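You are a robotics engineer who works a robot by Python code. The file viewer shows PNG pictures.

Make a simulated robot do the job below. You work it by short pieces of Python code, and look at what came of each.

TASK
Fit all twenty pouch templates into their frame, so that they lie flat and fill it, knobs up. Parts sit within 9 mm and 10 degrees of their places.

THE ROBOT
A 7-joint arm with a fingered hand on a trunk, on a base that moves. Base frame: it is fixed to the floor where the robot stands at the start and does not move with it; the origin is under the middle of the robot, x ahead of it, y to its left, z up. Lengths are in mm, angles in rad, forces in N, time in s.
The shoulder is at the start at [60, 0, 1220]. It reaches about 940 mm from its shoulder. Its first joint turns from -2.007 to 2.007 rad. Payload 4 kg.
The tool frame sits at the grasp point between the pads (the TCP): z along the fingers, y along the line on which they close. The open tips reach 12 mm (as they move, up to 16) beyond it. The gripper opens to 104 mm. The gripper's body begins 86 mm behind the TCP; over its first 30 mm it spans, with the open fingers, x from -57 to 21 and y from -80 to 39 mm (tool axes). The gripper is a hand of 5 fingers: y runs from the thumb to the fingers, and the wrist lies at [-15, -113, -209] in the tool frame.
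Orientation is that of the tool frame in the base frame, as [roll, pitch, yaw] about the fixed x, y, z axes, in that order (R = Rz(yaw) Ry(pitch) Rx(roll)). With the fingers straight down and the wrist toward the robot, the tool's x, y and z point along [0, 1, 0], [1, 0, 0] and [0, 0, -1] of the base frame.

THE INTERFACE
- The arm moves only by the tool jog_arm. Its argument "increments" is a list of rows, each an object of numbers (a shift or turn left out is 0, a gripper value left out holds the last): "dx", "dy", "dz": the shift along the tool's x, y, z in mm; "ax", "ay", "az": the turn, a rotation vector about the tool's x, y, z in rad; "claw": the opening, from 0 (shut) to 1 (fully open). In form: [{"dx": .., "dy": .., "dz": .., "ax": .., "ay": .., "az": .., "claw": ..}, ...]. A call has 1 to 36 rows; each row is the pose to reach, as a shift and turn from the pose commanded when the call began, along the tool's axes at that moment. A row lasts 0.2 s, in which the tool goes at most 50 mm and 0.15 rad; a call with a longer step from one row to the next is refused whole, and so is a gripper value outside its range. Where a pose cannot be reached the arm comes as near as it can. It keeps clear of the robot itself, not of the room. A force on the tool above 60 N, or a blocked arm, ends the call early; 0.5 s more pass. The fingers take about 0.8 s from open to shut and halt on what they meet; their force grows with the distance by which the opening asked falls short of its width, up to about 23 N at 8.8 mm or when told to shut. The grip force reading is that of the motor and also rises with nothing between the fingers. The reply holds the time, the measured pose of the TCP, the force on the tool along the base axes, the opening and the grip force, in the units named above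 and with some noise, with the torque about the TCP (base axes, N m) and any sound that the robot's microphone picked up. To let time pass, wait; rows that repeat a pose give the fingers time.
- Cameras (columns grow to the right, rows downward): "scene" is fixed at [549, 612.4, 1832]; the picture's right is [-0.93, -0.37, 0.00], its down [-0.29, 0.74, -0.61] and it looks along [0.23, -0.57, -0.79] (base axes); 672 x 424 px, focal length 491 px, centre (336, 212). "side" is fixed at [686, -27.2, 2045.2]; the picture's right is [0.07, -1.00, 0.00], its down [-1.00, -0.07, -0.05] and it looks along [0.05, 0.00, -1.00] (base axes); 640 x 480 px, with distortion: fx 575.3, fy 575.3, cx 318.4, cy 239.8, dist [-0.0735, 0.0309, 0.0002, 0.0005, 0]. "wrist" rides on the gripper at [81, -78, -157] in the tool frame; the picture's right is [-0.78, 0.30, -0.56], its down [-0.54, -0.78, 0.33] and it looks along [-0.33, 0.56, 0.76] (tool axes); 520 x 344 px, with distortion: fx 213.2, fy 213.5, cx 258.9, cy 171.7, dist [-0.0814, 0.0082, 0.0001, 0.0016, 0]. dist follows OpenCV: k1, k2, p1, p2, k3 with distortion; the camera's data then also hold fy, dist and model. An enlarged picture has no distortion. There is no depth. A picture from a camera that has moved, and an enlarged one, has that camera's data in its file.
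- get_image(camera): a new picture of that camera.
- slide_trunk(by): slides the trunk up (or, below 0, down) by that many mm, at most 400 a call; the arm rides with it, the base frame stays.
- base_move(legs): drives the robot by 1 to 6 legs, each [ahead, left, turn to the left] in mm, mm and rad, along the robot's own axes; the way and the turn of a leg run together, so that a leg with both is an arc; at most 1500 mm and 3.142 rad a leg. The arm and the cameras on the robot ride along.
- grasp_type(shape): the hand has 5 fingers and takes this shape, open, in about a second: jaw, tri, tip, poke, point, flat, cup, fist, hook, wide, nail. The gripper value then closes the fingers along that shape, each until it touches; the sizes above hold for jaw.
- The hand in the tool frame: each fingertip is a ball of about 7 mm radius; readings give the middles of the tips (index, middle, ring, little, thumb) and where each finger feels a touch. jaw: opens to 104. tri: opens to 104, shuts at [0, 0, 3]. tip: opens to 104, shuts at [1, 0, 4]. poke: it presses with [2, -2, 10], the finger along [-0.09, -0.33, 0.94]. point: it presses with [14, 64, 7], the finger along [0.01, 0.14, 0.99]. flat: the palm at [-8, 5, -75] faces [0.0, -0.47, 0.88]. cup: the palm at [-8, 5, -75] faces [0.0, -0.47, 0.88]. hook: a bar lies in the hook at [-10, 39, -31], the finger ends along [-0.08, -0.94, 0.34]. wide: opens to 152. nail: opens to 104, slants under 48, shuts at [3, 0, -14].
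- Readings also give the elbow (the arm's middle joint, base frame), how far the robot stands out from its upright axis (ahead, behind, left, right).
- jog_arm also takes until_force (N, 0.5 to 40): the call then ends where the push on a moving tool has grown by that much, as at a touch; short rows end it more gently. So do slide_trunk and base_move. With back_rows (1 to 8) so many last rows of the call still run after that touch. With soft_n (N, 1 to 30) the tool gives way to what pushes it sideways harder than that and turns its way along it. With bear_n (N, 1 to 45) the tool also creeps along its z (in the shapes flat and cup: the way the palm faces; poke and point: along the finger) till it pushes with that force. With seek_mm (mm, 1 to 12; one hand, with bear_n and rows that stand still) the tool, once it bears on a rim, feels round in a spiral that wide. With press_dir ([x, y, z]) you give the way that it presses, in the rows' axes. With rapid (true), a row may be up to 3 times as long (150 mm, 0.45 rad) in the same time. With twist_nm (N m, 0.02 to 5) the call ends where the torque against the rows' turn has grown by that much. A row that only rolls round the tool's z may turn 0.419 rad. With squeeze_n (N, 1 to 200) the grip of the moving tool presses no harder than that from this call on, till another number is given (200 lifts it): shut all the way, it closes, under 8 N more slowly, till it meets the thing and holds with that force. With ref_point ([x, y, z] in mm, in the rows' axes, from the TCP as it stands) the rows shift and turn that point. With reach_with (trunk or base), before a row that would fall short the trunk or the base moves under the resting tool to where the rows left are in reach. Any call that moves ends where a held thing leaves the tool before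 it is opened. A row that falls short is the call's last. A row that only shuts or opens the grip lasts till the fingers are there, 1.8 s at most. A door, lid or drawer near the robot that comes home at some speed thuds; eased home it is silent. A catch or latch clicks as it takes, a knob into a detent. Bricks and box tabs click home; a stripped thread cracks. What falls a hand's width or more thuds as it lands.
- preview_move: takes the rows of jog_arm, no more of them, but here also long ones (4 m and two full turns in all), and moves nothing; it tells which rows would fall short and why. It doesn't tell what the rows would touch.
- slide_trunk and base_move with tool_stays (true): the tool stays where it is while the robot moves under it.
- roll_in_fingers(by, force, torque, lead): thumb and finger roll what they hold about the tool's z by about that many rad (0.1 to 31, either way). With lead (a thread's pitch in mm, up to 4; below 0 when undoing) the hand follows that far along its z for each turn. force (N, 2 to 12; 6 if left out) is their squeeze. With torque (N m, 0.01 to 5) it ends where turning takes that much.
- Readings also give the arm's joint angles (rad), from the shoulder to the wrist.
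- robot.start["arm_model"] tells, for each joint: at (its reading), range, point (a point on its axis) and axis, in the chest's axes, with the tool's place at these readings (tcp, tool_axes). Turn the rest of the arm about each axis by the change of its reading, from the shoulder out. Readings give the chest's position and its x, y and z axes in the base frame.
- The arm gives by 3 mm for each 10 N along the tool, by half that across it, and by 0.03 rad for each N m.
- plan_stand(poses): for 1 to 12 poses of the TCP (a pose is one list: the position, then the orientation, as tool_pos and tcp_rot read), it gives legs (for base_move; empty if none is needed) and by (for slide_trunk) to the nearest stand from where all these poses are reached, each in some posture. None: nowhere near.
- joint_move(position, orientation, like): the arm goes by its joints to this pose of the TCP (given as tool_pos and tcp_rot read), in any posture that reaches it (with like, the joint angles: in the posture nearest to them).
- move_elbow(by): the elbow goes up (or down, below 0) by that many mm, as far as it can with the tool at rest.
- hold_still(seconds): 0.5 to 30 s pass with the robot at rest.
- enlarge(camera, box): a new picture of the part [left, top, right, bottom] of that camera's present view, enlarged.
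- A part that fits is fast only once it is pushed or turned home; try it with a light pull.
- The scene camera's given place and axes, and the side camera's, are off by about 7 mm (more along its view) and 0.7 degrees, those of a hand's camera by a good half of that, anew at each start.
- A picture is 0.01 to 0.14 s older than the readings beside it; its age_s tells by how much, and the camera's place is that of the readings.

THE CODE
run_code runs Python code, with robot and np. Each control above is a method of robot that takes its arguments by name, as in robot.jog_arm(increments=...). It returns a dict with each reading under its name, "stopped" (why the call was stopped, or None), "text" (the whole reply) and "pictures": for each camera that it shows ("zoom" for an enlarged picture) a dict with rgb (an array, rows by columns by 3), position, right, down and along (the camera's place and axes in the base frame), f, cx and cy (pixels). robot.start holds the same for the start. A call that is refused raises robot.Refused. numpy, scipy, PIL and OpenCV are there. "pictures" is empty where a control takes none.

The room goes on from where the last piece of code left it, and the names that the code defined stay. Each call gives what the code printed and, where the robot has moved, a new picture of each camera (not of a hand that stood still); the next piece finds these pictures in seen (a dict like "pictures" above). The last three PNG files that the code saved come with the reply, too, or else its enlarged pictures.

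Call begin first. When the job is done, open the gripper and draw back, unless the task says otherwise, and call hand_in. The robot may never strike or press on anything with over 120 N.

Request:
begin()

```text
The code runs in /workdir/runs/start0.
time: 0.0
tool_pos: [488.8, 451.4, 1109.6]
tcp_rot: [-3.14, 0.0, 1.57]
force: [-0.4, 0.0, 0.1]
moment: [0.02, -0.02, 0.04]
width: 103.9
finger_force: 0.0
shape: jaw
fingertips: [[6.4, 58.0, 3.2], [-11.4, 59.5, 3.7], [-27.8, 58.8, -0.1], [-43.3, 56.5, -19.2], [-0.4, -58.9, 1.8]]
joint angles: [-1.419, 0.85, -0.798, 1.358, 0.091, 0.689, 0.89]
elbow: [100.6, 261.0, 1450.6]
trunk travel left (down, up): [-800.0, 190.0]
robot x, y, heading: [-3.1, 0.2, -0.002]
stands out: [565.0, 276.0, 496.0, 276.0]
chest position: [1.9, 2.9, 1220.6]
chest axes: [[1.0, 0.0, -0.0009], [0.0, 1.0, -0.0024], [0.0009, 0.0024, 1.0]]
at 0 s; pictures: scene, wrist, side
```

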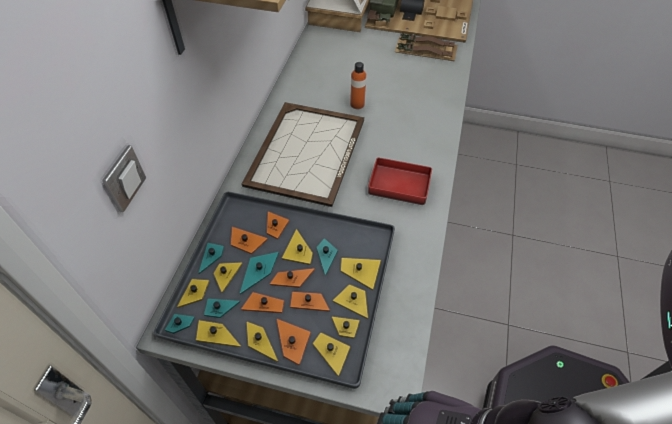

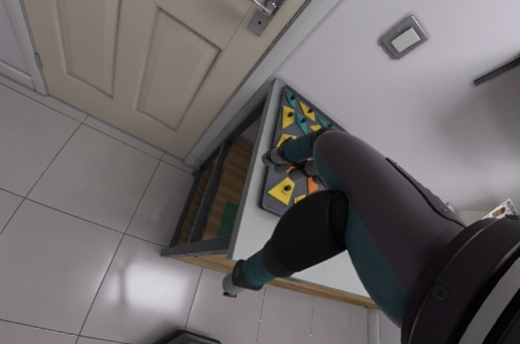

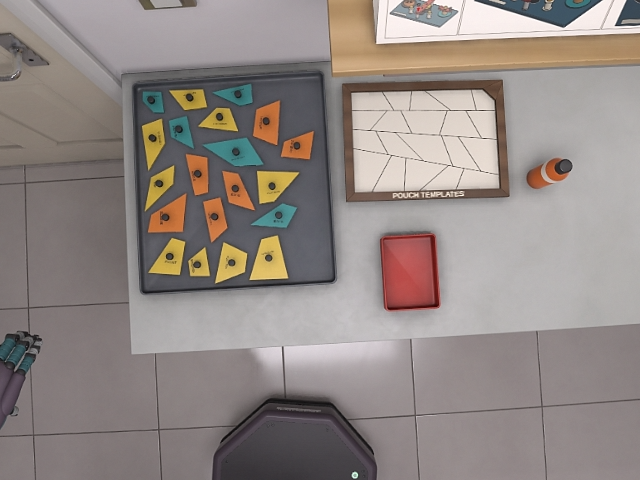

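```python
import json, cv2
from PIL import Image
print({k:(v if k not in('pictures',) else None) for k,v in robot.start.items()})
for k,v in robot.start['pictures'].items():
    print(k,{a:b for a,b in v.items() if a!='rgb'})
r=robot.enlarge(camera='side',box=[125,65,345,300])
z=r['pictures']['zoom']; print({a:b for a,b in z.items() if a!='rgb'}, z['rgb'].shape)
Image.fromarray(z['rgb']).save('a.png')
r=robot.enlarge(camera='side',box=[335,70,520,210])
z=r['pictures']['zoom']; print({a:b for a,b in z.items() if a!='rgb'}, z['rgb'].shape)
Image.fromarray(z['rgb']).save('b.png')
print(r['text'])
```

```text
{'stopped': None, 'text': 'time: 0.0\ntool_pos: [488.8, 451.4, 1109.6]\ntcp_rot: [-3.14, 0.0, 1.57]\nforce: [-0.4, 0.0, 0.1]\nmoment: [0.02, -0.02, 0.04]\nwidth: 103.9\nfinger_force: 0.0\nshape: jaw\nfingertips: [[6.4, 58.0, 3.2], [-11.4, 59.5, 3.7], [-27.8, 58.8, -0.1], [-43.3, 56.5, -19.2], [-0.4, -58.9, 1.8]]\njoint angles: [-1.419, 0.85, -0.798, 1.358, 0.091, 0.689, 0.89]\nelbow: [100.6, 261.0, 1450.6]\ntrunk travel left (down, up): [-800.0, 190.0]\nrobot x, y, heading: [-3.1, 0.2, -0.002]\nstands out: [565.0, 276.0, 496.0, 276.0]\nchest position: [1.9, 2.9, 1220.6]\nchest axes: [[1.0, 0.0, -0.0009], [0.0, 1.0, -0.0024], [0.0009, 0.0024, 1.0]]', 'time': 0.0, 'tool_pos': [488.8, 451.4, 1109.6], 'tcp_rot': [-3.14, 0.0, 1.57], 'force': [-0.4, 0.0, 0.1], 'moment': [0.02, -0.02, 0.04], 'width': 103.9, 'finger_force': 0.0, 'shape': 'jaw', 'fingertips': [[6.4, 58.0, 3.2], [-11.4, 59.5, 3.7], [-27.8, 58.8, -0.1], [-43.3, 56.5, -19.2], [-0.4, -58.9, 1.8]], 'joint angles': [-1.419, 0.85, -0.798, 1.358, 0.091, 0.689, 0.89], 'elbow': [100.6, 261.0, 1450.6], 'trunk travel left (down, up)': [-800.0, 190.0], 'robot x, y, heading': [-3.1, 0.2, -0.002], 'stands out': [565.0, 276.0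, 496.0, 276.0], 'chest position': [1.9, 2.9, 1220.6], 'chest axes': [[1.0, 0.0, -0.0009], [0.0, 1.0, -0.0024], [0.0009, 0.0024, 1.0]], 'pictures': None, 'arm_model': {'at': [-1.41843, 0.84998, -0.79814, 1.35804, 0.09023, 0.68975, 0.89047], 'range': [[-1.95477, 1.95477], [-0.31416, 2.70526], [-2.56563, 2.56563], [0.03491, 2.6529], [-2.86234, 2.86234], [-2.00713, 2.00713], [-3.00197, 3.00197]], 'point': [[59.0, -2.7, -99.8], [58.9, -2.9, 0.2], [70.8, 74.9, 69.7], [98.6, 256.4, 231.8], [186.5, 312.1, 190.2], [373.2, 430.2, 101.8], [415.5, 430.5, 46.0]], 'axis': [[0.0009, 0.0024, -1.0], [-0.9884, 0.1518, -0.0005], [0.1134, 0.7409, 0.6619], [-0.6178, 0.5744, -0.5371], [0.7845, 0.4966, -0.3714], [-0.6201, 0.6307, -0.4666], [0.6036, 0.0035, -0.7973]], 'slides': [False, False, False, False, False, False, False], 'tcp': [487.1, 446.1, -107.1], 'tool_axes': [[-0.0004, 1.0, 0.0041], [1.0, 0.0004, 0.0022], [0.0022, 0.0041, -1.0]]}}
scene {'position': array([ 549. ,  612.4, 1832. ]), 'right': array([-0.9298, -0.3681,  0.    ]), 'down': array([-0.2913,  0.7357, -0.6114]), 'along': array([ 0.2251, -0.5685, -0.7913]), 'f': 490.6, 'cx': 336.0, 'cy': 212.0, 'age_s': 0.128}
wrist {'position': array([ 410.8,  533.5, 1266.7]), 'right': array([ 0.2973, -0.7761,  0.5561]), 'down': array([-0.7757, -0.5359, -0.3333]), 'along': array([ 0.5567, -0.3323, -0.7613]), 'f': 213.2, 'cx': 258.9, 'cy': 171.7, 'fy': 213.5, 'dist': array([-0.0814,  0.0082,  0.0001,  0.0016,  0.    ]), 'model': 'radial', 'age_s': 0.038}
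side {'position': array([ 686. ,  -27.2, 2045.2]), 'right': array([ 0.0668, -0.9978,  0.    ]), 'down': array([-0.9963, -0.0667, -0.0547]), 'along': array([ 0.0546,  0.0037, -0.9985]), 'f': 575.3, 'cx': 318.4, 'cy': 239.8, 'fy': 575.3, 'dist': array([-0.0735,  0.0309,  0.0002,  0.0005,  0.    ]), 'model': 'radial', 'age_s': 0.08}
{'position': array([ 686. ,  -27.2, 2045.2]), 'right': array([ 0.0668, -0.9978,  0.    ]), 'down': array([-0.9963, -0.0667, -0.0547]), 'along': array([ 0.0546,  0.0037, -0.9985]), 'f': 1159.6, 'cx': 490.9, 'cy': 357.6, 'age_s': 0.08} (480, 640, 3)
{'position': array([ 686. ,  -27.2, 2045.2]), 'right': array([ 0.0668, -0.9978,  0.    ]), 'down': array([-0.9963, -0.0667, -0.0547]), 'along': array([ 0.0546,  0.0037, -0.9985]), 'f': 1939.0, 'cx': -52.6, 'cy': 580.5, 'age_s': 0.08} (480, 640, 3)
3.37 times; it has an f, cx and cy of its own
at 0 s; pictures: a.png, b.png
```

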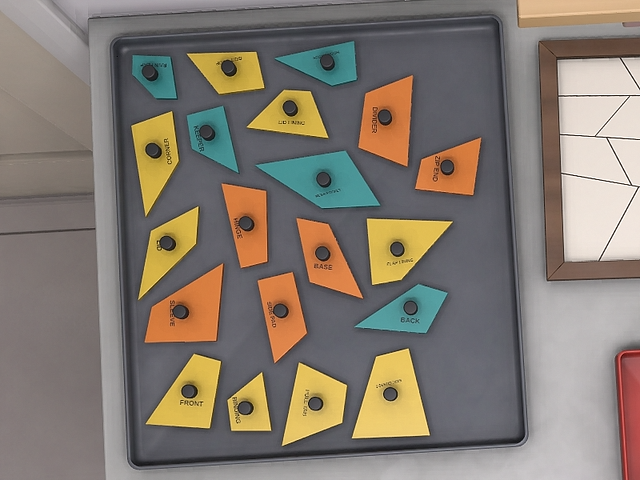

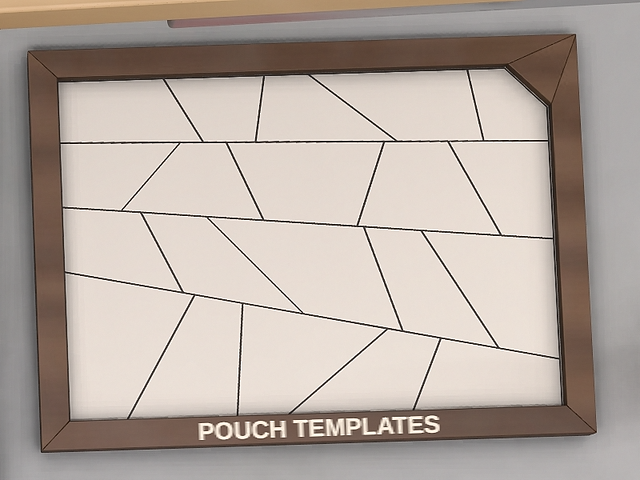

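```python
import pickle
def zoom(cam,box):
    r=robot.enlarge(camera=cam,box=[int(b) for b in box]); return r['pictures']['zoom']
def mosaic(cam,box,S=6.0,tw=104,th=78,step=(92,66)):
    # returns a pinhole image with f = S*f0
    base=robot.start['pictures'][cam]
    tiles=[]
    xs=np.arange(box[0],box[2]-tw+step[0],step[0]); ys=np.arange(box[1],box[3]-th+step[1],step[1])
    H,W=base['rgb'].shape[:2]
    for y in ys:
        for x in xs:
            x=min(x,W-tw);y=min(y,H-th)
            tiles.append(zoom(cam,[x,y,x+tw,y+th]))
    F=S*base['f']
    ext=[]
    for t in tiles:
        h,w=t['rgb'].shape[:2]
        ext.append([(0-t['cx'])/t['f'],(0-t['cy'])/t['f'],(w-1-t['cx'])/t['f'],(h-1-t['cy'])/t['f']])
    ext=np.array(ext); x0,y0=ext[:,0].min(),ext[:,1].min(); x1,y1=ext[:,2].max(),ext[:,3].max()
    Wm,Hm=int((x1-x0)*F),int((y1-y0)*F)
    acc=np.zeros((Hm,Wm,3),np.float32); wt=np.zeros((Hm,Wm),np.float32)
    cx,cy=-x0*F,-y0*F
    for t in tiles:
        s=F/t['f']; M=np.array([[s,0,cx-s*t['cx']],[0,s,cy-s*t['cy']]])
        h,w=t['rgb'].shape[:2]
        wy=np.minimum(np.arange(h)+1,np.arange(h)[::-1]+1); wx=np.minimum(np.arange(w)+1,np.arange(w)[::-1]+1)
        ww=np.minimum(np.minimum.outer(wy,wx),30).astype(np.float32)
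        a=cv2.warpAffine(t['rgb'].astype(np.float32),M,(Wm,Hm),flags=cv2.INTER_LINEAR,borderMode=cv2.BORDER_REPLICATE)
        b=cv2.warpAffine(ww,M,(Wm,Hm))
        acc+=a*b[...,None]; wt+=b
    out=dict(tiles[0]); out.update(rgb=(acc/np.maximum(wt,1e-6)[...,None]).clip(0,255).astype(np.uint8),f=F,cx=cx,cy=cy)
    return out
import time
t0=time.time()
MT=mosaic('side',[128,72,335,290]); MF=mosaic('side',[335,70,520,210])
print(time.time()-t0,MT['rgb'].shape,MF['rgb'].shape)
Image.fromarray(MT['rgb']).save('a.png');Image.fromarray(MF['rgb']).save('b.png')
z=zoom('scene',[150,190,400,390]); Image.fromarray(z['rgb']).save('c.png')
pickle.dump((MT,MF),open('m0.pkl','wb'))
```

```text
11.179646492004395 (1677, 1751, 3) (879, 1197, 3)
at 0 s; pictures: a.png, b.png, c.png
```

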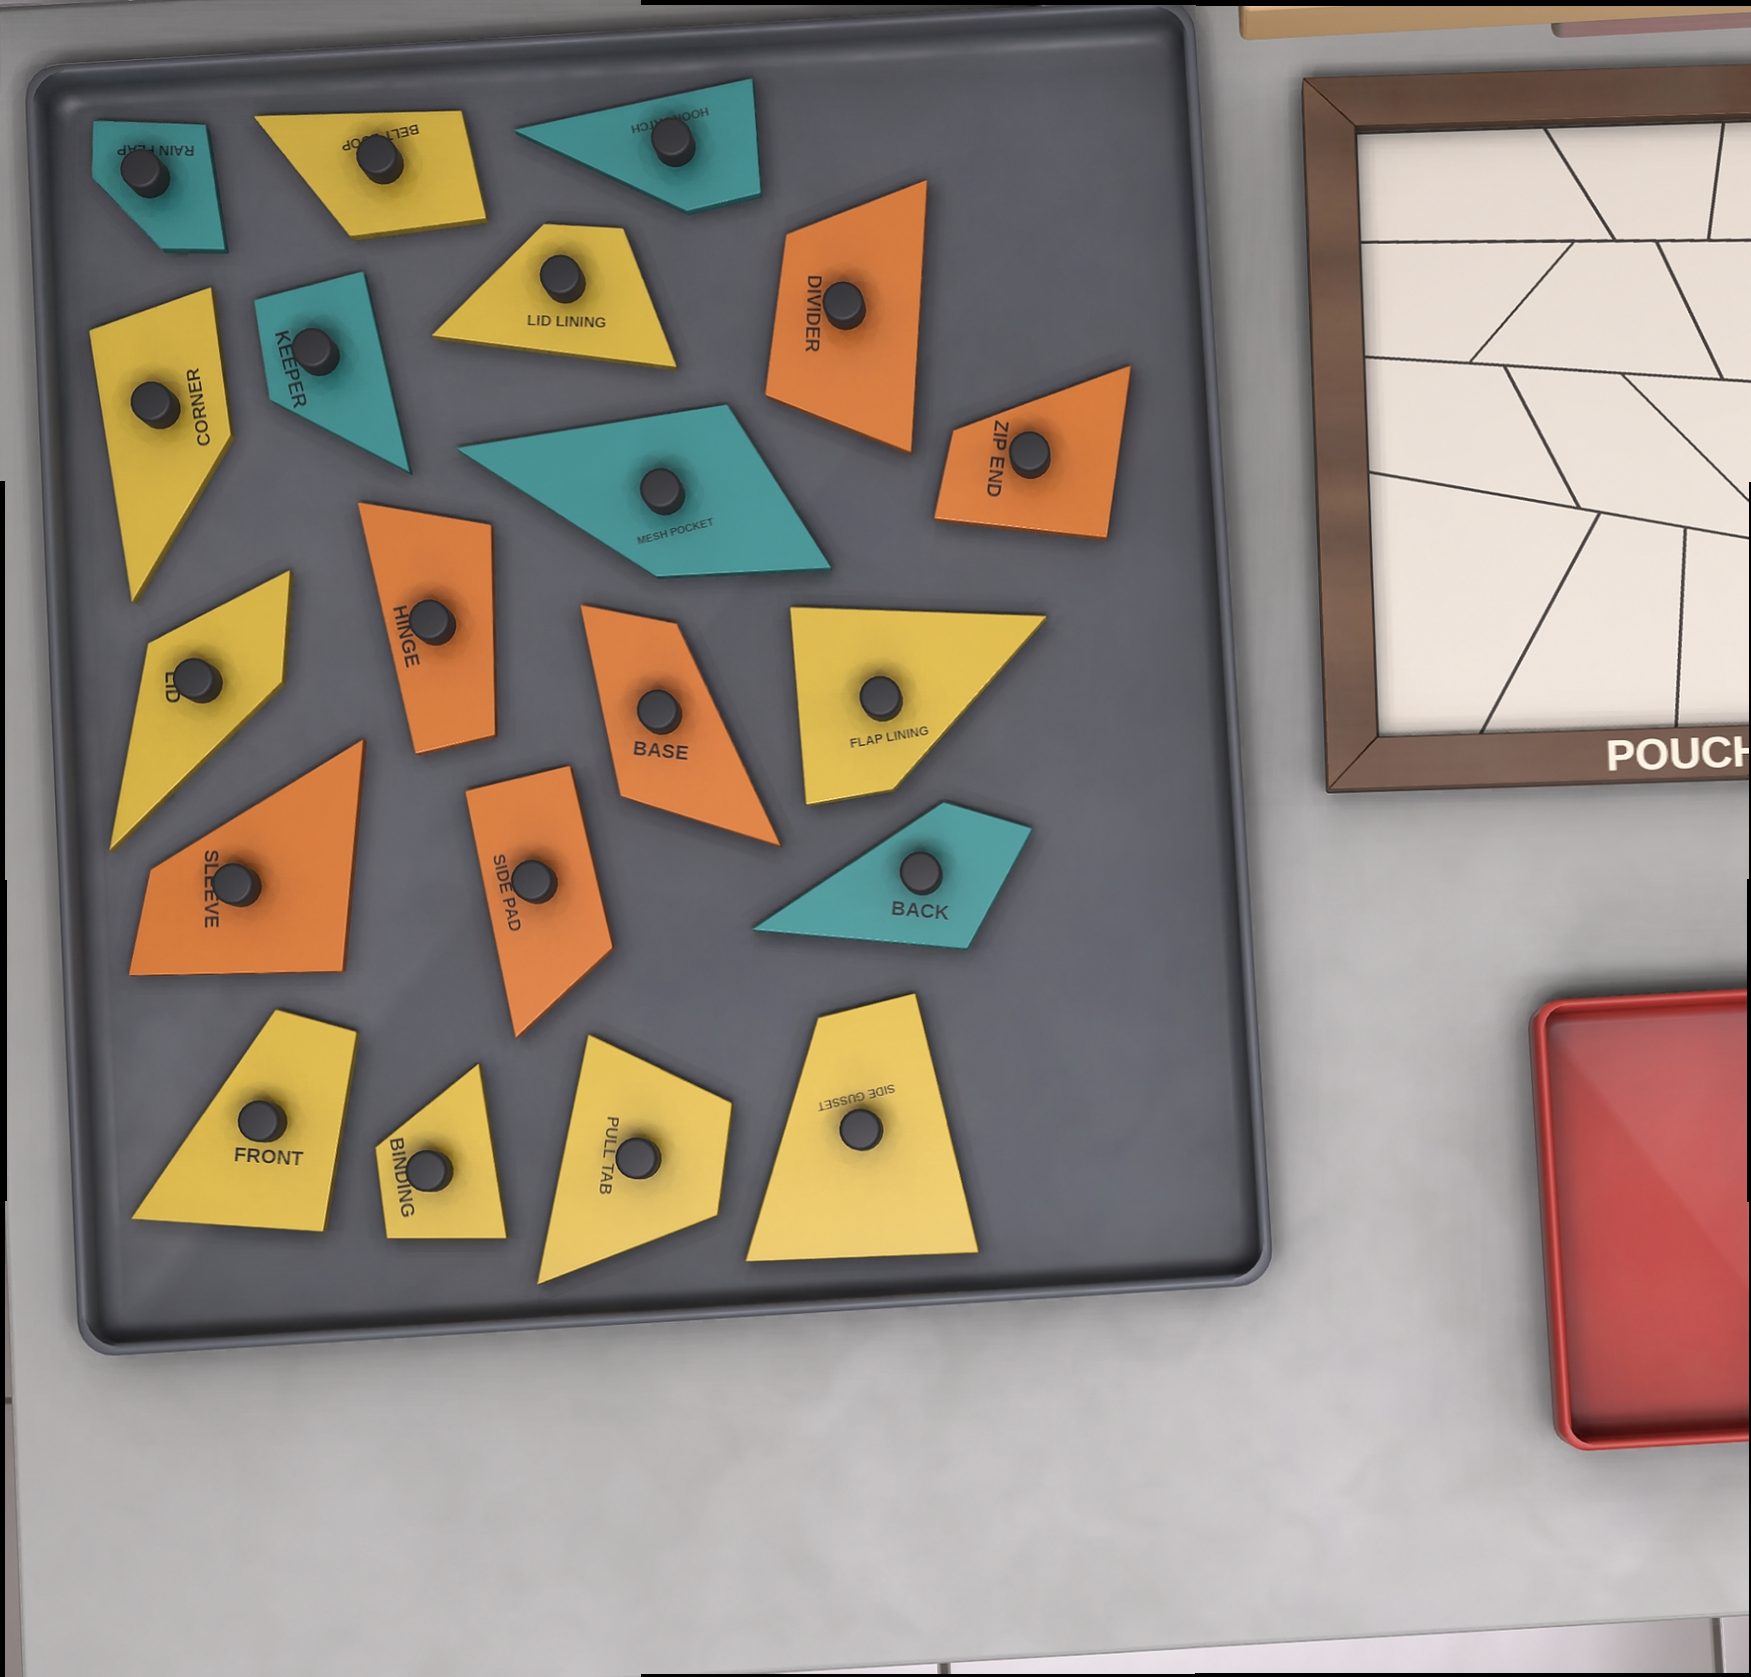

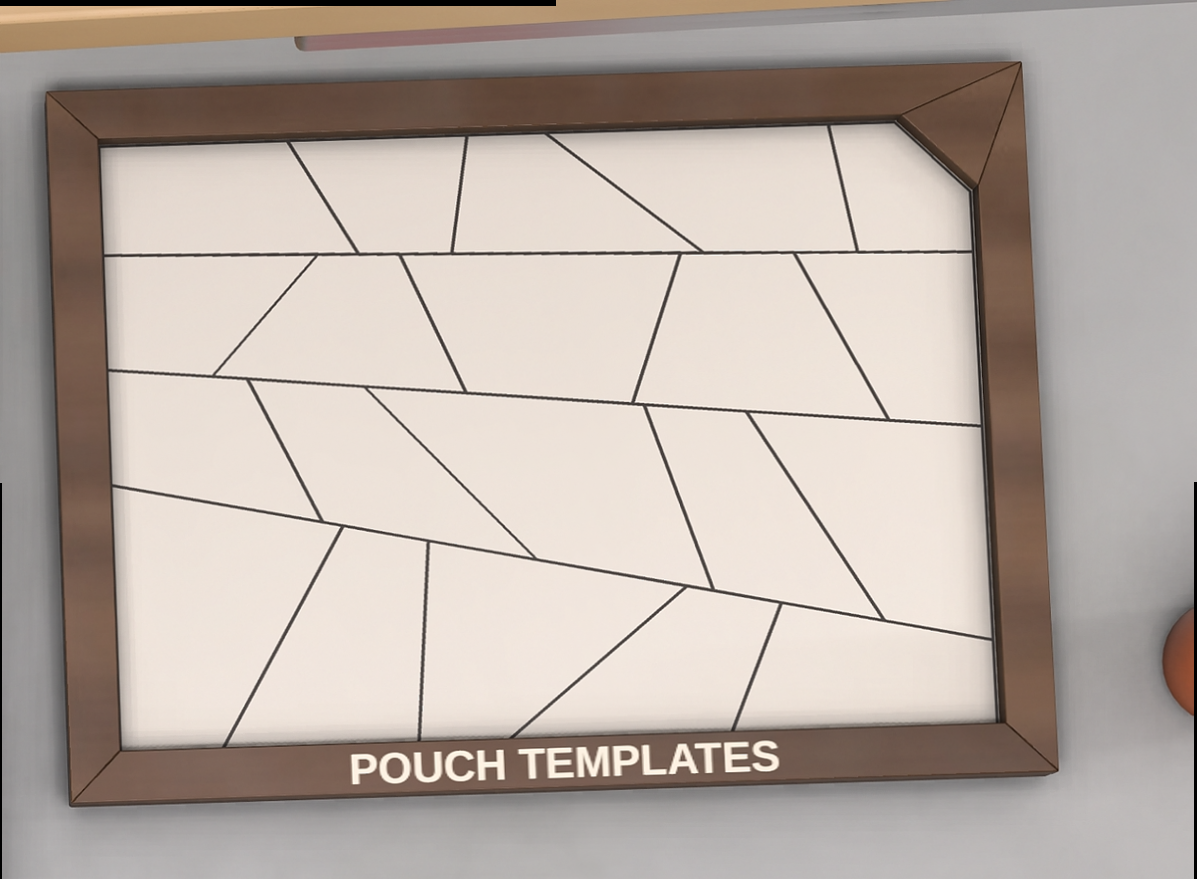

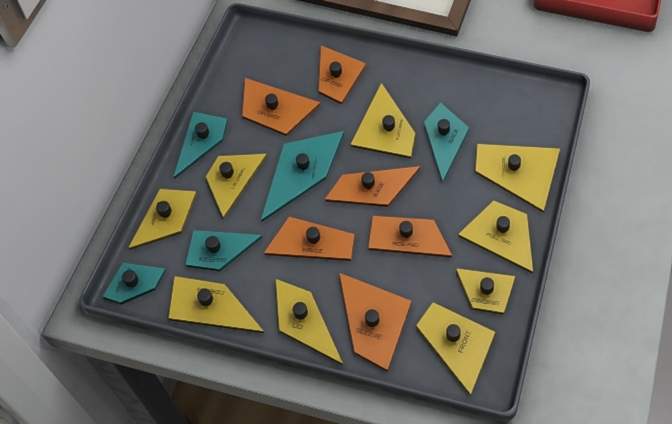

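```python
ST=mosaic('scene',[150,190,400,390],S=5.0,tw=126,th=80,step=(116,70)); SF=mosaic('scene',[235,55,440,210],S=5.0,tw=126,th=80,step=(116,70))
print(ST['rgb'].shape,SF['rgb'].shape)
Image.fromarray(ST['rgb']).save('a.png');Image.fromarray(SF['rgb']).save('b.png')
pickle.dump((ST,SF),open('m1.pkl','wb'))
```

```text
(1099, 1792, 3) (1099, 1212, 3)
at 0 s; pictures: a.png, b.png
```

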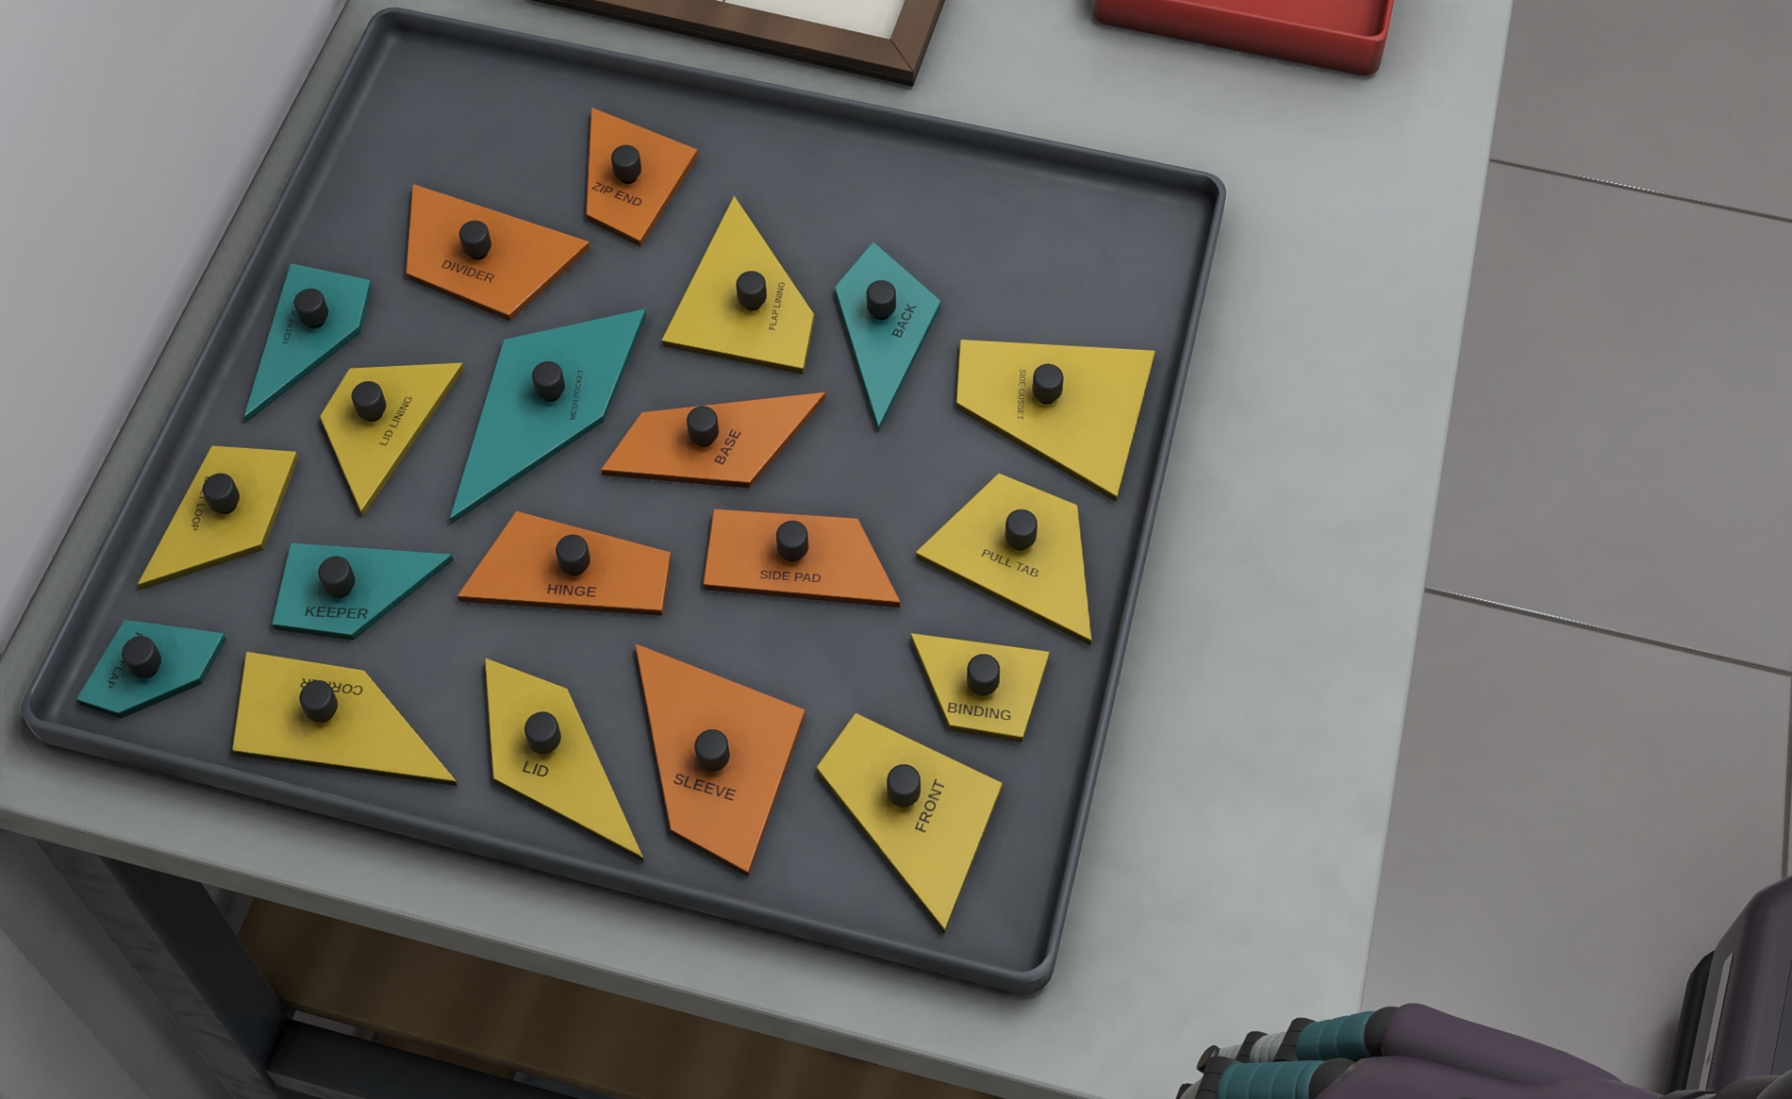

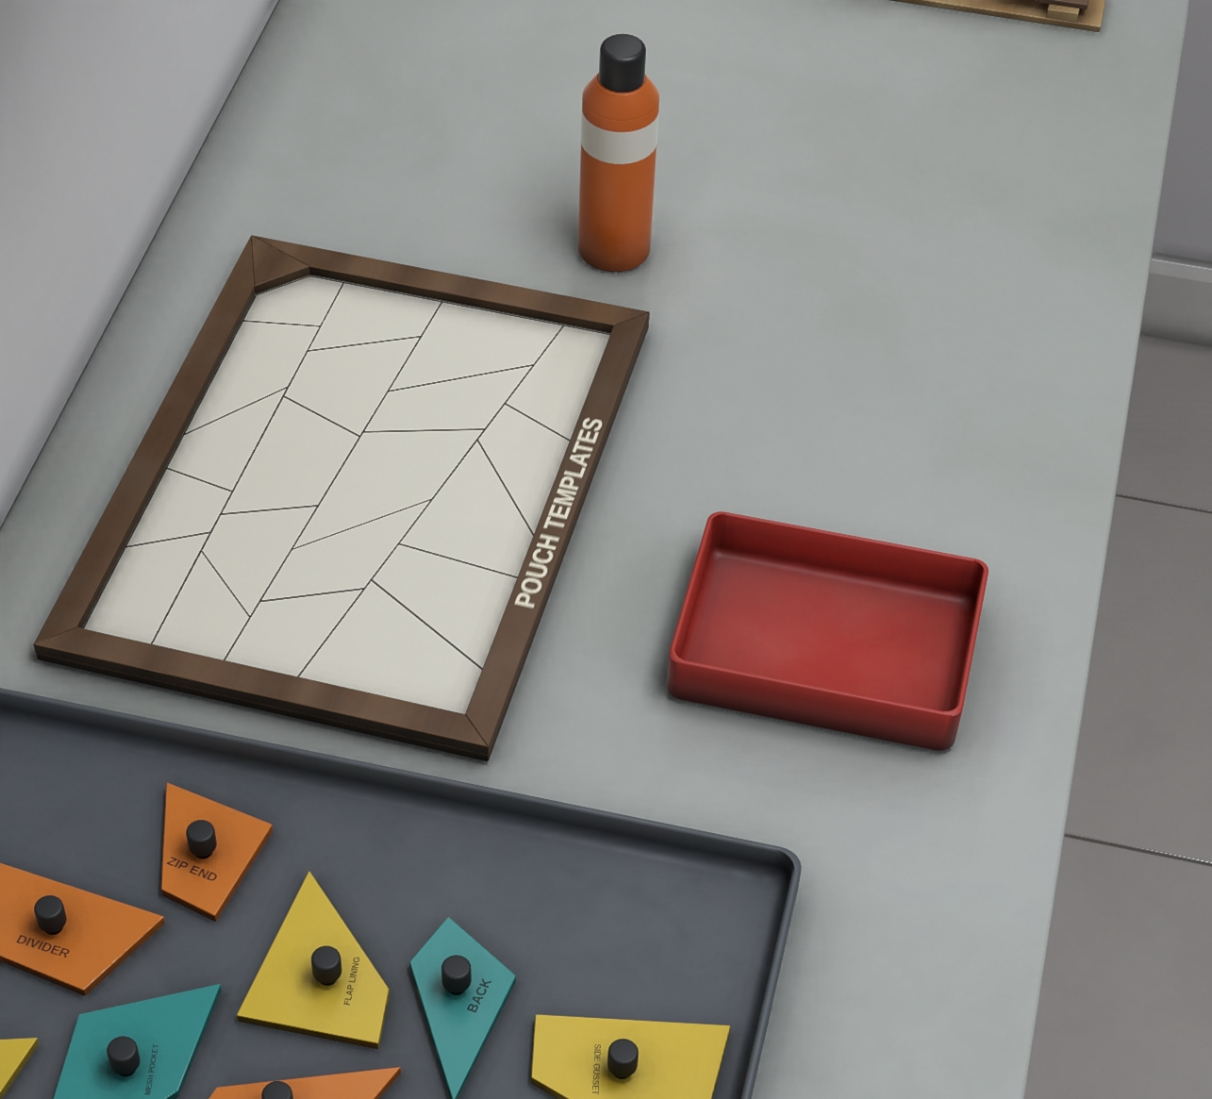

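```python
def ray(c,uv):
    uv=np.atleast_2d(np.array(uv,float))
    fy=c.get('fy',c['f'])
    if 'dist' in c:
        K=np.array([[c['f'],0,c['cx']],[0,fy,c['cy']],[0,0,1]])
        n=cv2.undistortPoints(uv[:,None,:],K,np.array(c['dist']))[:,0,:]
    else: n=np.c_[(uv[:,0]-c['cx'])/c['f'],(uv[:,1]-c['cy'])/fy]
    d=n[:,:1]*c['right']+n[:,1:]*c['down']+c['along']
    return d/np.linalg.norm(d,axis=1,keepdims=True)
def onz(c,uv,z):
    d=ray(c,uv); return c['position']+d*((z-c['position'][2])/d[:,2:3])
def proj(c,P):
    P=np.atleast_2d(np.array(P,float))-c['position']
    x=P@c['right']/(P@c['along']); y=P@c['down']/(P@c['along'])
    if 'dist' in c:
        k1,k2,p1,p2,k3=c['dist']; r2=x*x+y*y; s=1+k1*r2+k2*r2*r2+k3*r2**3
        x,y=x*s+2*p1*x*y+p2*(r2+2*x*x), y*s+p1*(r2+2*y*y)+2*p2*x*y
    return np.c_[x*c['f']+c['cx'],y*c.get('fy',c['f'])+c['cy']]
def tri(*obs):
    A=np.zeros((3,3));b=np.zeros(3);L=[]
    for c,uv in obs:
        d=ray(c,uv)[0]; M=np.eye(3)-np.outer(d,d); A+=M; b+=M@c['position']; L.append((M,c['position']))
    p=np.linalg.solve(A,b); return p,[np.linalg.norm(M@(p-o)) for M,o in L]
np.set_printoptions(precision=2,suppress=True,linewidth=160)
for n,a,b in [('zip',(1130,366),(592,108)),('zipknob',(1029,454),(626,156)),('gusset',(978,1252),(1155,351)),('gussetknob',(860,1129),(1048,376)),('front',(132,1218),(945,928)),('frontknob',(259,1120),(903,777)),('rain',(94,121),(78,699)),('rainknob',(141,170),(139,648)),('hook',(752,79),(291,264)),('mesh',(830,567),(644,310))]:
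    print(n,*tri((MT,a),(ST,b)))
for n,a,b in [('fr out',(47,92),(35,645)),('fr out',(1021,62),(252,236)),('fr out',(1058,771),(649,312)),('fr out',(70,806),(489,747)),('line',(633,403),(360,436)),('line',(343,526),(372,580)),('line',(857,251),(320,326)),('line',(884,620),(533,366)),('line',(317,256),(202,551))]:
    print(n,*tri((MF,a),(SF,b)))
sp=robot.start['pictures']
print('bottle cap',*tri((sp['side'],(565,166)),(SF,(623,45))))
print('shelf corner?',*tri((sp['side'],(333,76)),(sp['scene'],(280,10))))
z1=zoom('scene',[130,0,400,170]); Image.fromarray(z1['rgb']).save('a.png')
z2=zoom('side',[300,0,640,255]); Image.fromarray(z2['rgb']).save('b.png')
```

```text
zip [967.23   1.61 899.58] [np.float64(0.5923709945875179), np.float64(0.5923709945874109)]
zipknob [931.71  32.57 917.11] [np.float64(0.22547177069139082), np.float64(0.22547177069182564)]
gusset [669.84  32.35 900.28] [np.float64(1.6949030661068059), np.float64(1.6949030661066167)]
gussetknob [707.12  72.62 917.83] [np.float64(1.2887019180258121), np.float64(1.2887019180260344)]
front [662.02 310.29 908.06] [np.float64(1.2074962083694654), np.float64(1.2074962083693899)]
frontknob [696.66 266.98 924.18] [np.float64(1.0687491700626937), np.float64(1.0687491700625205)]
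rain [1023.66  352.71  906.6 ] [np.float64(2.1688332297752537), np.float64(2.1688332297754918)]
rainknob [1003.55  330.14  924.52] [np.float64(1.615712408444443), np.float64(1.6157124084444043)]
hook [1054.88  134.81  901.76] [np.float64(1.4983943619403144), np.float64(1.4983943619406361)]
mesh [892.85  97.26 900.73] [np.float64(0.09692507321836928), np.float64(0.09692507321889526)]
fr out [1067.23  -50.48  902.72] [np.float64(1.3879628493803646), np.float64(1.3879628493806888)]
fr out [1101.21 -377.8   899.38] [np.float64(0.7751078028666921), np.float64(0.7751078028666544)]
fr out [ 863.31 -401.84  898.63] [np.float64(0.9105019880390725), np.float64(0.9105019880390485)]
fr out [828.85 -73.05 903.71] [np.float64(0.8566492851740142), np.float64(0.8566492851738318)]
line [ 978.09 -254.36  894.39] [np.float64(0.10795499183869524), np.float64(0.10795499183869607)]
line [ 929.54 -159.18  895.26] [np.float64(0.13241669113812596), np.float64(0.13241669113853588)]
line [1034.96 -327.19  894.04] [np.float64(0.31572272464718076), np.float64(0.31572272464704465)]
line [ 911.18 -343.19  891.79] [np.float64(0.5277201843904461), np.float64(0.5277201843906765)]
line [1020.33 -144.98  895.62] [np.float64(0.5761856730378966), np.float64(0.5761856730377828)]
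bottle cap [ 905.49 -459.68 1026.67] [np.float64(0.45755272110405326), np.float64(0.45755272110428463)]
shelf corner? [ 901.87  -29.84 1414.62] [np.float64(3.30848494083818), np.float64(3.3084849408382664)]
at 0 s; pictures: a.png, b.png
```

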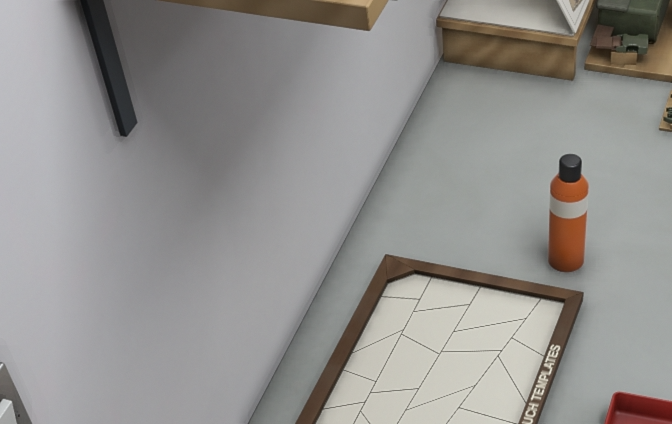

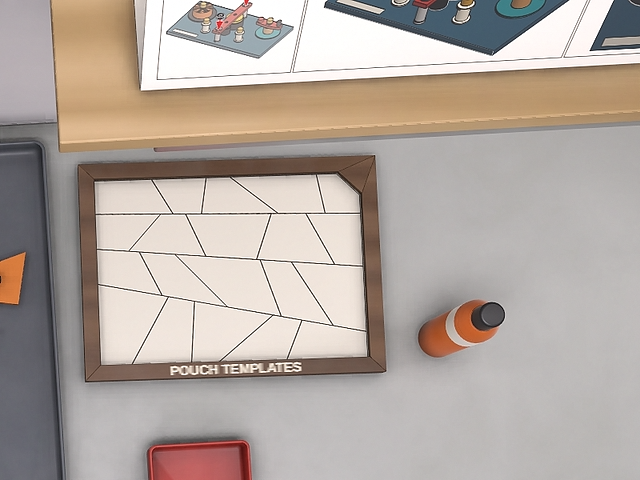

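```python
from scipy import ndimage as ndi
from scipy.optimize import least_squares, linear_sum_assignment
from scipy.spatial.transform import Rotation as Rot
names_px={'RAIN':[(94,121),(206,125),(227,250),(162,248),(92,176)],
'BELT':[(254,116),(461,111),(486,218),(349,236)],
'HOOK':[(515,130),(752,79),(760,193),(687,211)],
'LIDLIN':[(544,224),(623,228),(677,367),(432,335)],
'DIVIDER':[(786,235),(927,180),(911,452),(765,394)],
'ZIP':[(953,430),(1130,366),(1107,537),(934,518)],
'CORNER':[(89,331),(211,288),(231,434),(132,601)],
'KEEPER':[(254,300),(363,272),(411,473),(269,398)],
'MESH':[(457,448),(727,404),(831,567),(656,576)],
'HINGE':[(358,502),(491,524),(495,735),(415,753)],
'LID':[(148,644),(290,570),(282,682),(109,850)],
'BASE':[(581,605),(677,623),(780,846),(620,795)],
'FLAP':[(790,607),(1047,616),(893,789),(806,804)],
'SLEEVE':[(150,870),(363,739),(342,971),(129,975)],
'SIDEPAD':[(465,791),(570,766),(612,947),(515,1037)],
'BACK':[(944,802),(1032,828),(967,948),(752,929)],
'FRONT':[(276,1009),(356,1031),(323,1231),(132,1218)],
'BINDING':[(376,1147),(479,1063),(506,1238),(387,1238)],
'PULL':[(588,1034),(731,1103),(717,1214),(537,1284)],
'GUSSET':[(818,1018),(915,993),(978,1252),(746,1261)]}
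def fitline(P,w=None):
    P=np.array(P); keep=np.ones(len(P),bool)
    for it in range(4):
        m=P[keep].mean(0); u,s,vt=np.linalg.svd(P[keep]-m); n=vt[1]; r=(P-m)@n
        keep=np.abs(r)<max(2.5*np.median(np.abs(r[keep]))*1.48,0.15)
    return np.r_[n,-n@m]
def isect(l1,l2):
    p=np.cross(l1,l2); return p[:2]/p[2]
def samp(img,P):
    return ndi.map_coordinates(img,[P[...,1],P[...,0]],order=1,mode='nearest')
def edge_pts(g,a,b,R=5,mode='drop',m=0.1,n=None):
    a=np.array(a,float);b=np.array(b,float);L=np.linalg.norm(b-a);t=(b-a)/L;nn=np.array([t[1],-t[0]])  # outward for clockwise in image
    ss=np.linspace(m*L,(1-m)*L,n or max(6,int(L/3))); rr=np.arange(-R,R+.01,0.25)
    P=a+ss[:,None,None]*t+rr[None,:,None]*nn; V=samp(g,P)
    if mode=='drop': D=-ndi.gaussian_filter1d(V,3,axis=1,order=1,mode='nearest')
    elif mode=='dark': D=-ndi.gaussian_filter1d(V,4,axis=1,mode='nearest')
    k=D[:,1:-1].argmax(1)+1; i=np.arange(len(ss)); d0,d1,d2=D[i,k-1],D[i,k],D[i,k+1]
    off=np.clip(0.5*(d0-d2)/np.minimum(d0-2*d1+d2,-1e-9),-1,1)
    return a+ss[:,None]*t+((rr[k]+off*0.25))[:,None]*nn
def refine_poly(g,poly,R=5):
    poly=np.array(poly,float)
    for it in range(2):
        Ls=[fitline(edge_pts(g,poly[i],poly[(i+1)%len(poly)],R)) for i in range(len(poly))]
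        poly=np.array([isect(Ls[i-1],Ls[i]) for i in range(len(poly))])
    return poly
def chroma(rgb):
    r=rgb.astype(np.float32); return r.max(2)-r.min(2)
def vmax(rgb): return rgb.astype(np.float32).max(2)
gT=vmax(MT['rgb'])+chroma(MT['rgb'])*0.5
PP={k:refine_poly(gT,v) for k,v in names_px.items()}
print(max(np.abs(PP[k]-names_px[k]).max() for k in PP))
# frame lines
gF=MF['rgb'].astype(np.float32).mean(2)
Hl=[[(105,256),(972,251)],[(109,370),(980,426)],[(113,486),(992,640)]]
Vl=[[[(288,142),(358,253)],[(467,137),(452,253)],[(547,135),(703,251)],[(829,126),(857,251)]],
[[(317,256),(213,375)],[(400,255),(466,392)],[(681,254),(633,403)],[(795,254),(889,419)]],
[[(248,380),(322,521)],[(365,387),(537,558)],[(645,406),(713,589)],[(746,411),(884,620)]],
[[(343,526),(224,746)],[(428,542),(419,740)],[(686,587),(511,738)],[(781,604),(733,731)]]]
HL=[fitline(edge_pts(gF,*l,mode='dark',m=0.03)) for l in Hl]
VL=[[fitline(edge_pts(gF,*l,mode='dark')) for l in row] for row in Vl]
inner=[(101,147),(895,123),(970,190),(996,722),(121,750)]
BL=[fitline(edge_pts(gF,inner[i],inner[(i+1)%5],R=4)) for i in range(5)]
innerR=np.array([isect(BL[i-1],BL[i]) for i in range(5)]); print(innerR)
rows=[BL[0]]+HL+[BL[3]]
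CELLpx={}
for r in range(4):
    vs=[BL[4]]+VL[r]+[BL[2]]
    for c in range(5):
        Ls=[rows[r],vs[c+1],rows[r+1],vs[c]]
        if (r,c)==(0,4): Ls=[rows[r],BL[1],vs[c+1],rows[r+1],vs[c]]
        CELLpx[(r,c)]=np.array([isect(Ls[i-1],Ls[i]) for i in range(len(Ls))])
def rigid(A,B):
    ma,mb=A.mean(0),B.mean(0);H=(A-ma).T@(B-mb);th=np.arctan2(H[0,1]-H[1,0],H[0,0]+H[1,1]);R=R2(th);return th,mb-R@ma,np.sqrt((((A-ma)@R.T+mb-B)**2).sum(1).mean())
def R2(t): return np.array([[np.cos(t),-np.sin(t)],[np.sin(t),np.cos(t)]])
PW={k:onz(MT,v,901)[:,:2] for k,v in PP.items()}; CW={k:onz(MF,v,897)[:,:2] for k,v in CELLpx.items()}
ks=list(PW);cs=list(CW);C=np.full((20,20),99.);Sh={}
for i,k in enumerate(ks):
    for j,c in enumerate(cs):
        if len(PW[k])!=len(CW[c]):continue
        for s in range(len(PW[k])):
            th,t,e=rigid(PW[k],np.roll(CW[c],-s,0))
            if e<C[i,j]: C[i,j]=e;Sh[k,c]=(s,th)
ii,jj=linear_sum_assignment(C)
MATCH={}
for i,j in zip(ii,jj):
    MATCH[ks[i]]=(cs[j],Sh[ks[i],cs[j]][0])
    print(ks[i],cs[j],round(C[i,j],2),np.sort(C[i])[:2],round(np.degrees(Sh[ks[i],cs[j]][1])),PW[ks[i]].mean(0),CW[cs[j]].mean(0))
```

```text
2.7192436720760327
[[100.08 147.43]
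 [893.81 123.1 ]
 [968.31 191.67]
 [995.37 721.65]
 [121.53 749.65]]
RAIN (0, 4) 0.72 [ 0.72 99.  ] -178 [1007.58  333.29] [1056.81 -340.98]
BELT (2, 0) 1.07 [1.07 7.76] 168 [1017.45  255.64] [ 955.66 -108.26]
HOOK (0, 2) 1.31 [1.31 8.62] 168 [1029.87  158.51] [1046.81 -219.12]
LIDLIN (1, 1) 1.21 [1.21 7.3 ] 4 [981.26 191.76] [ 999.71 -156.57]
DIVIDER (1, 2) 1.08 [1.08 7.52] 93 [978.52  97.73] [1001.95 -222.51]
ZIP (1, 4) 0.89 [0.89 9.59] 98 [932.66  32.7 ] [1006.17 -345.13]
CORNER (0, 3) 1.1 [1.1  9.01] -98 [930.   323.38] [1052.23 -283.71]
KEEPER (1, 0) 1.1 [1.1  8.29] 77 [951.38 271.84] [ 997.89 -101.59]
MESH (2, 2) 1.45 [ 1.45 10.07] -13 [912.29 153.32] [ 948.24 -232.25]
HINGE (3, 4) 0.62 [0.62 9.64] 78 [863.6  226.01] [ 891.52 -339.76]
LID (2, 1) 1.49 [1.49 7.64] 89 [839.19 301.86] [ 951.78 -165.73]
BASE (2, 3) 1.2 [1.2  8.04] 7 [838.86 148.86] [ 945.09 -293.81]
FLAP (3, 2) 1.14 [1.14 9.25] -8 [848.23  76.12] [ 890.96 -217.69]
SLEEVE (2, 4) 0.92 [0.92 8.73] 91 [772.38 283.44] [ 942.59 -345.62]
SIDEPAD (0, 0) 0.85 [0.85 8.4 ] 78 [780.05 185.76] [1037.48 -108.32]
BACK (3, 3) 1.11 [1.11 7.94] 7 [791.29  58.81] [ 890.31 -273.69]
FRONT (3, 1) 0.83 [0.83 8.26] 6 [695.37 268.7 ] [ 891.74 -164.64]
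BINDING (0, 1) 0.94 [0.94 9.19] 82 [682.81 212.81] [1042.6  -168.35]
PULL (1, 3) 1.0 [1.   7.77] 97 [691.58 144.75] [1004.37 -291.3 ]
GUSSET (3, 0) 0.78 [0.78 8.92] 168 [705.75  72.45] [ 892.19 -113.14]
at 0 s; pictures: none, as the robot has not moved
```

```python
# scene polygons: predict from side then refine
def zplane(P): return 900+0.0215*(P[:,1]-30)
gS=vmax(ST['rgb'])+chroma(ST['rgb'])*0.5
scene_px={}
for k,v in PP.items():
    P=onz(MT,v,902); P=onz(MT,v,zplane(P)[:,None]); q=proj(ST,P)
    try:
        q1=refine_poly(gS,q,R=12); q1=refine_poly(gS,q1,R=4)
    except Exception as e: print(k,e)
    scene_px[k]=q1
im=ST['rgb'].copy()
for k,q in scene_px.items(): cv2.polylines(im,[np.int32(q*16)],True,(255,0,0),1,cv2.LINE_AA,4)
Image.fromarray(im).save('a.png')
gSF=SF['rgb'].astype(np.float32).mean(2)
def s2s(uv):
    P=onz(MF,uv,895); P=onz(MF,uv,(895+0.016*(P[:,1]+160)+0.006*(P[:,0]-930))[:,None]); return proj(SF,P)
def ref_line(g,l,R=6):
    p=edge_pts(g,*l,mode='dark',R=R); L=fitline(p); return L
HLs=[ref_line(gSF,s2s(l)) for l in Hl]; VLs=[[ref_line(gSF,s2s(l)) for l in row] for row in Vl]
JA=[];JB=[]
for r in range(4):
    for c in range(4):
        for h in (r-1,r):
            if 0<=h<3: JA.append(isect(HL[h],VL[r][c])); JB.append(isect(HLs[h],VLs[r][c]))
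JA=np.array(JA);JB=np.array(JB); print(np.abs(s2s(JA)-JB).max(0))
def adj(c,p):
    c=dict(c); R=Rot.from_rotvec(p[:3]).as_matrix()
    for k in('right','down','along'): c[k]=R@c[k]
    c['position']=c['position']+p[3:6]; return c
A=np.vstack([PP[k] for k in ks]);B=np.vstack([scene_px[k] for k in ks])
def res(p,full=False):
    a,b=p[:6],p[6:12]
    r1=(onz(adj(MT,a),A,p[12])-onz(adj(ST,b),B,p[12]))[:,:2]
    r2=(onz(adj(MF,a),JA,p[13])-onz(adj(SF,b),JB,p[13]))[:,:2]
    if full: return r1,r2
    return np.r_[r1.ravel()/0.2,r2.ravel()/0.1,a[:3]/0.008,b[:3]/0.008,a[3:]/5,b[3:]/5]
s=least_squares(res,np.r_[np.zeros(12),902,895],loss='soft_l1',x_scale=np.r_[[.01]*3,[5]*3,[.01]*3,[5]*3,1,1])
print(s.x[:3]*57.3,s.x[3:6],s.x[6:9]*57.3,s.x[9:12],s.x[12:]); r1,r2=res(s.x,True); print(r1.std(0),r2.std(0))
CAL0=s.x.copy()
```

```text
[2.1  1.72]
[-0.17 -0.16 -0.02] [-0.22 -0.07 -9.72] [0.22 0.16 0.04] [0.22 0.07 9.71] [894.89 893.21]
[0.09 0.08] [0.02 0.08]
at 0 s; pictures: a.png
```

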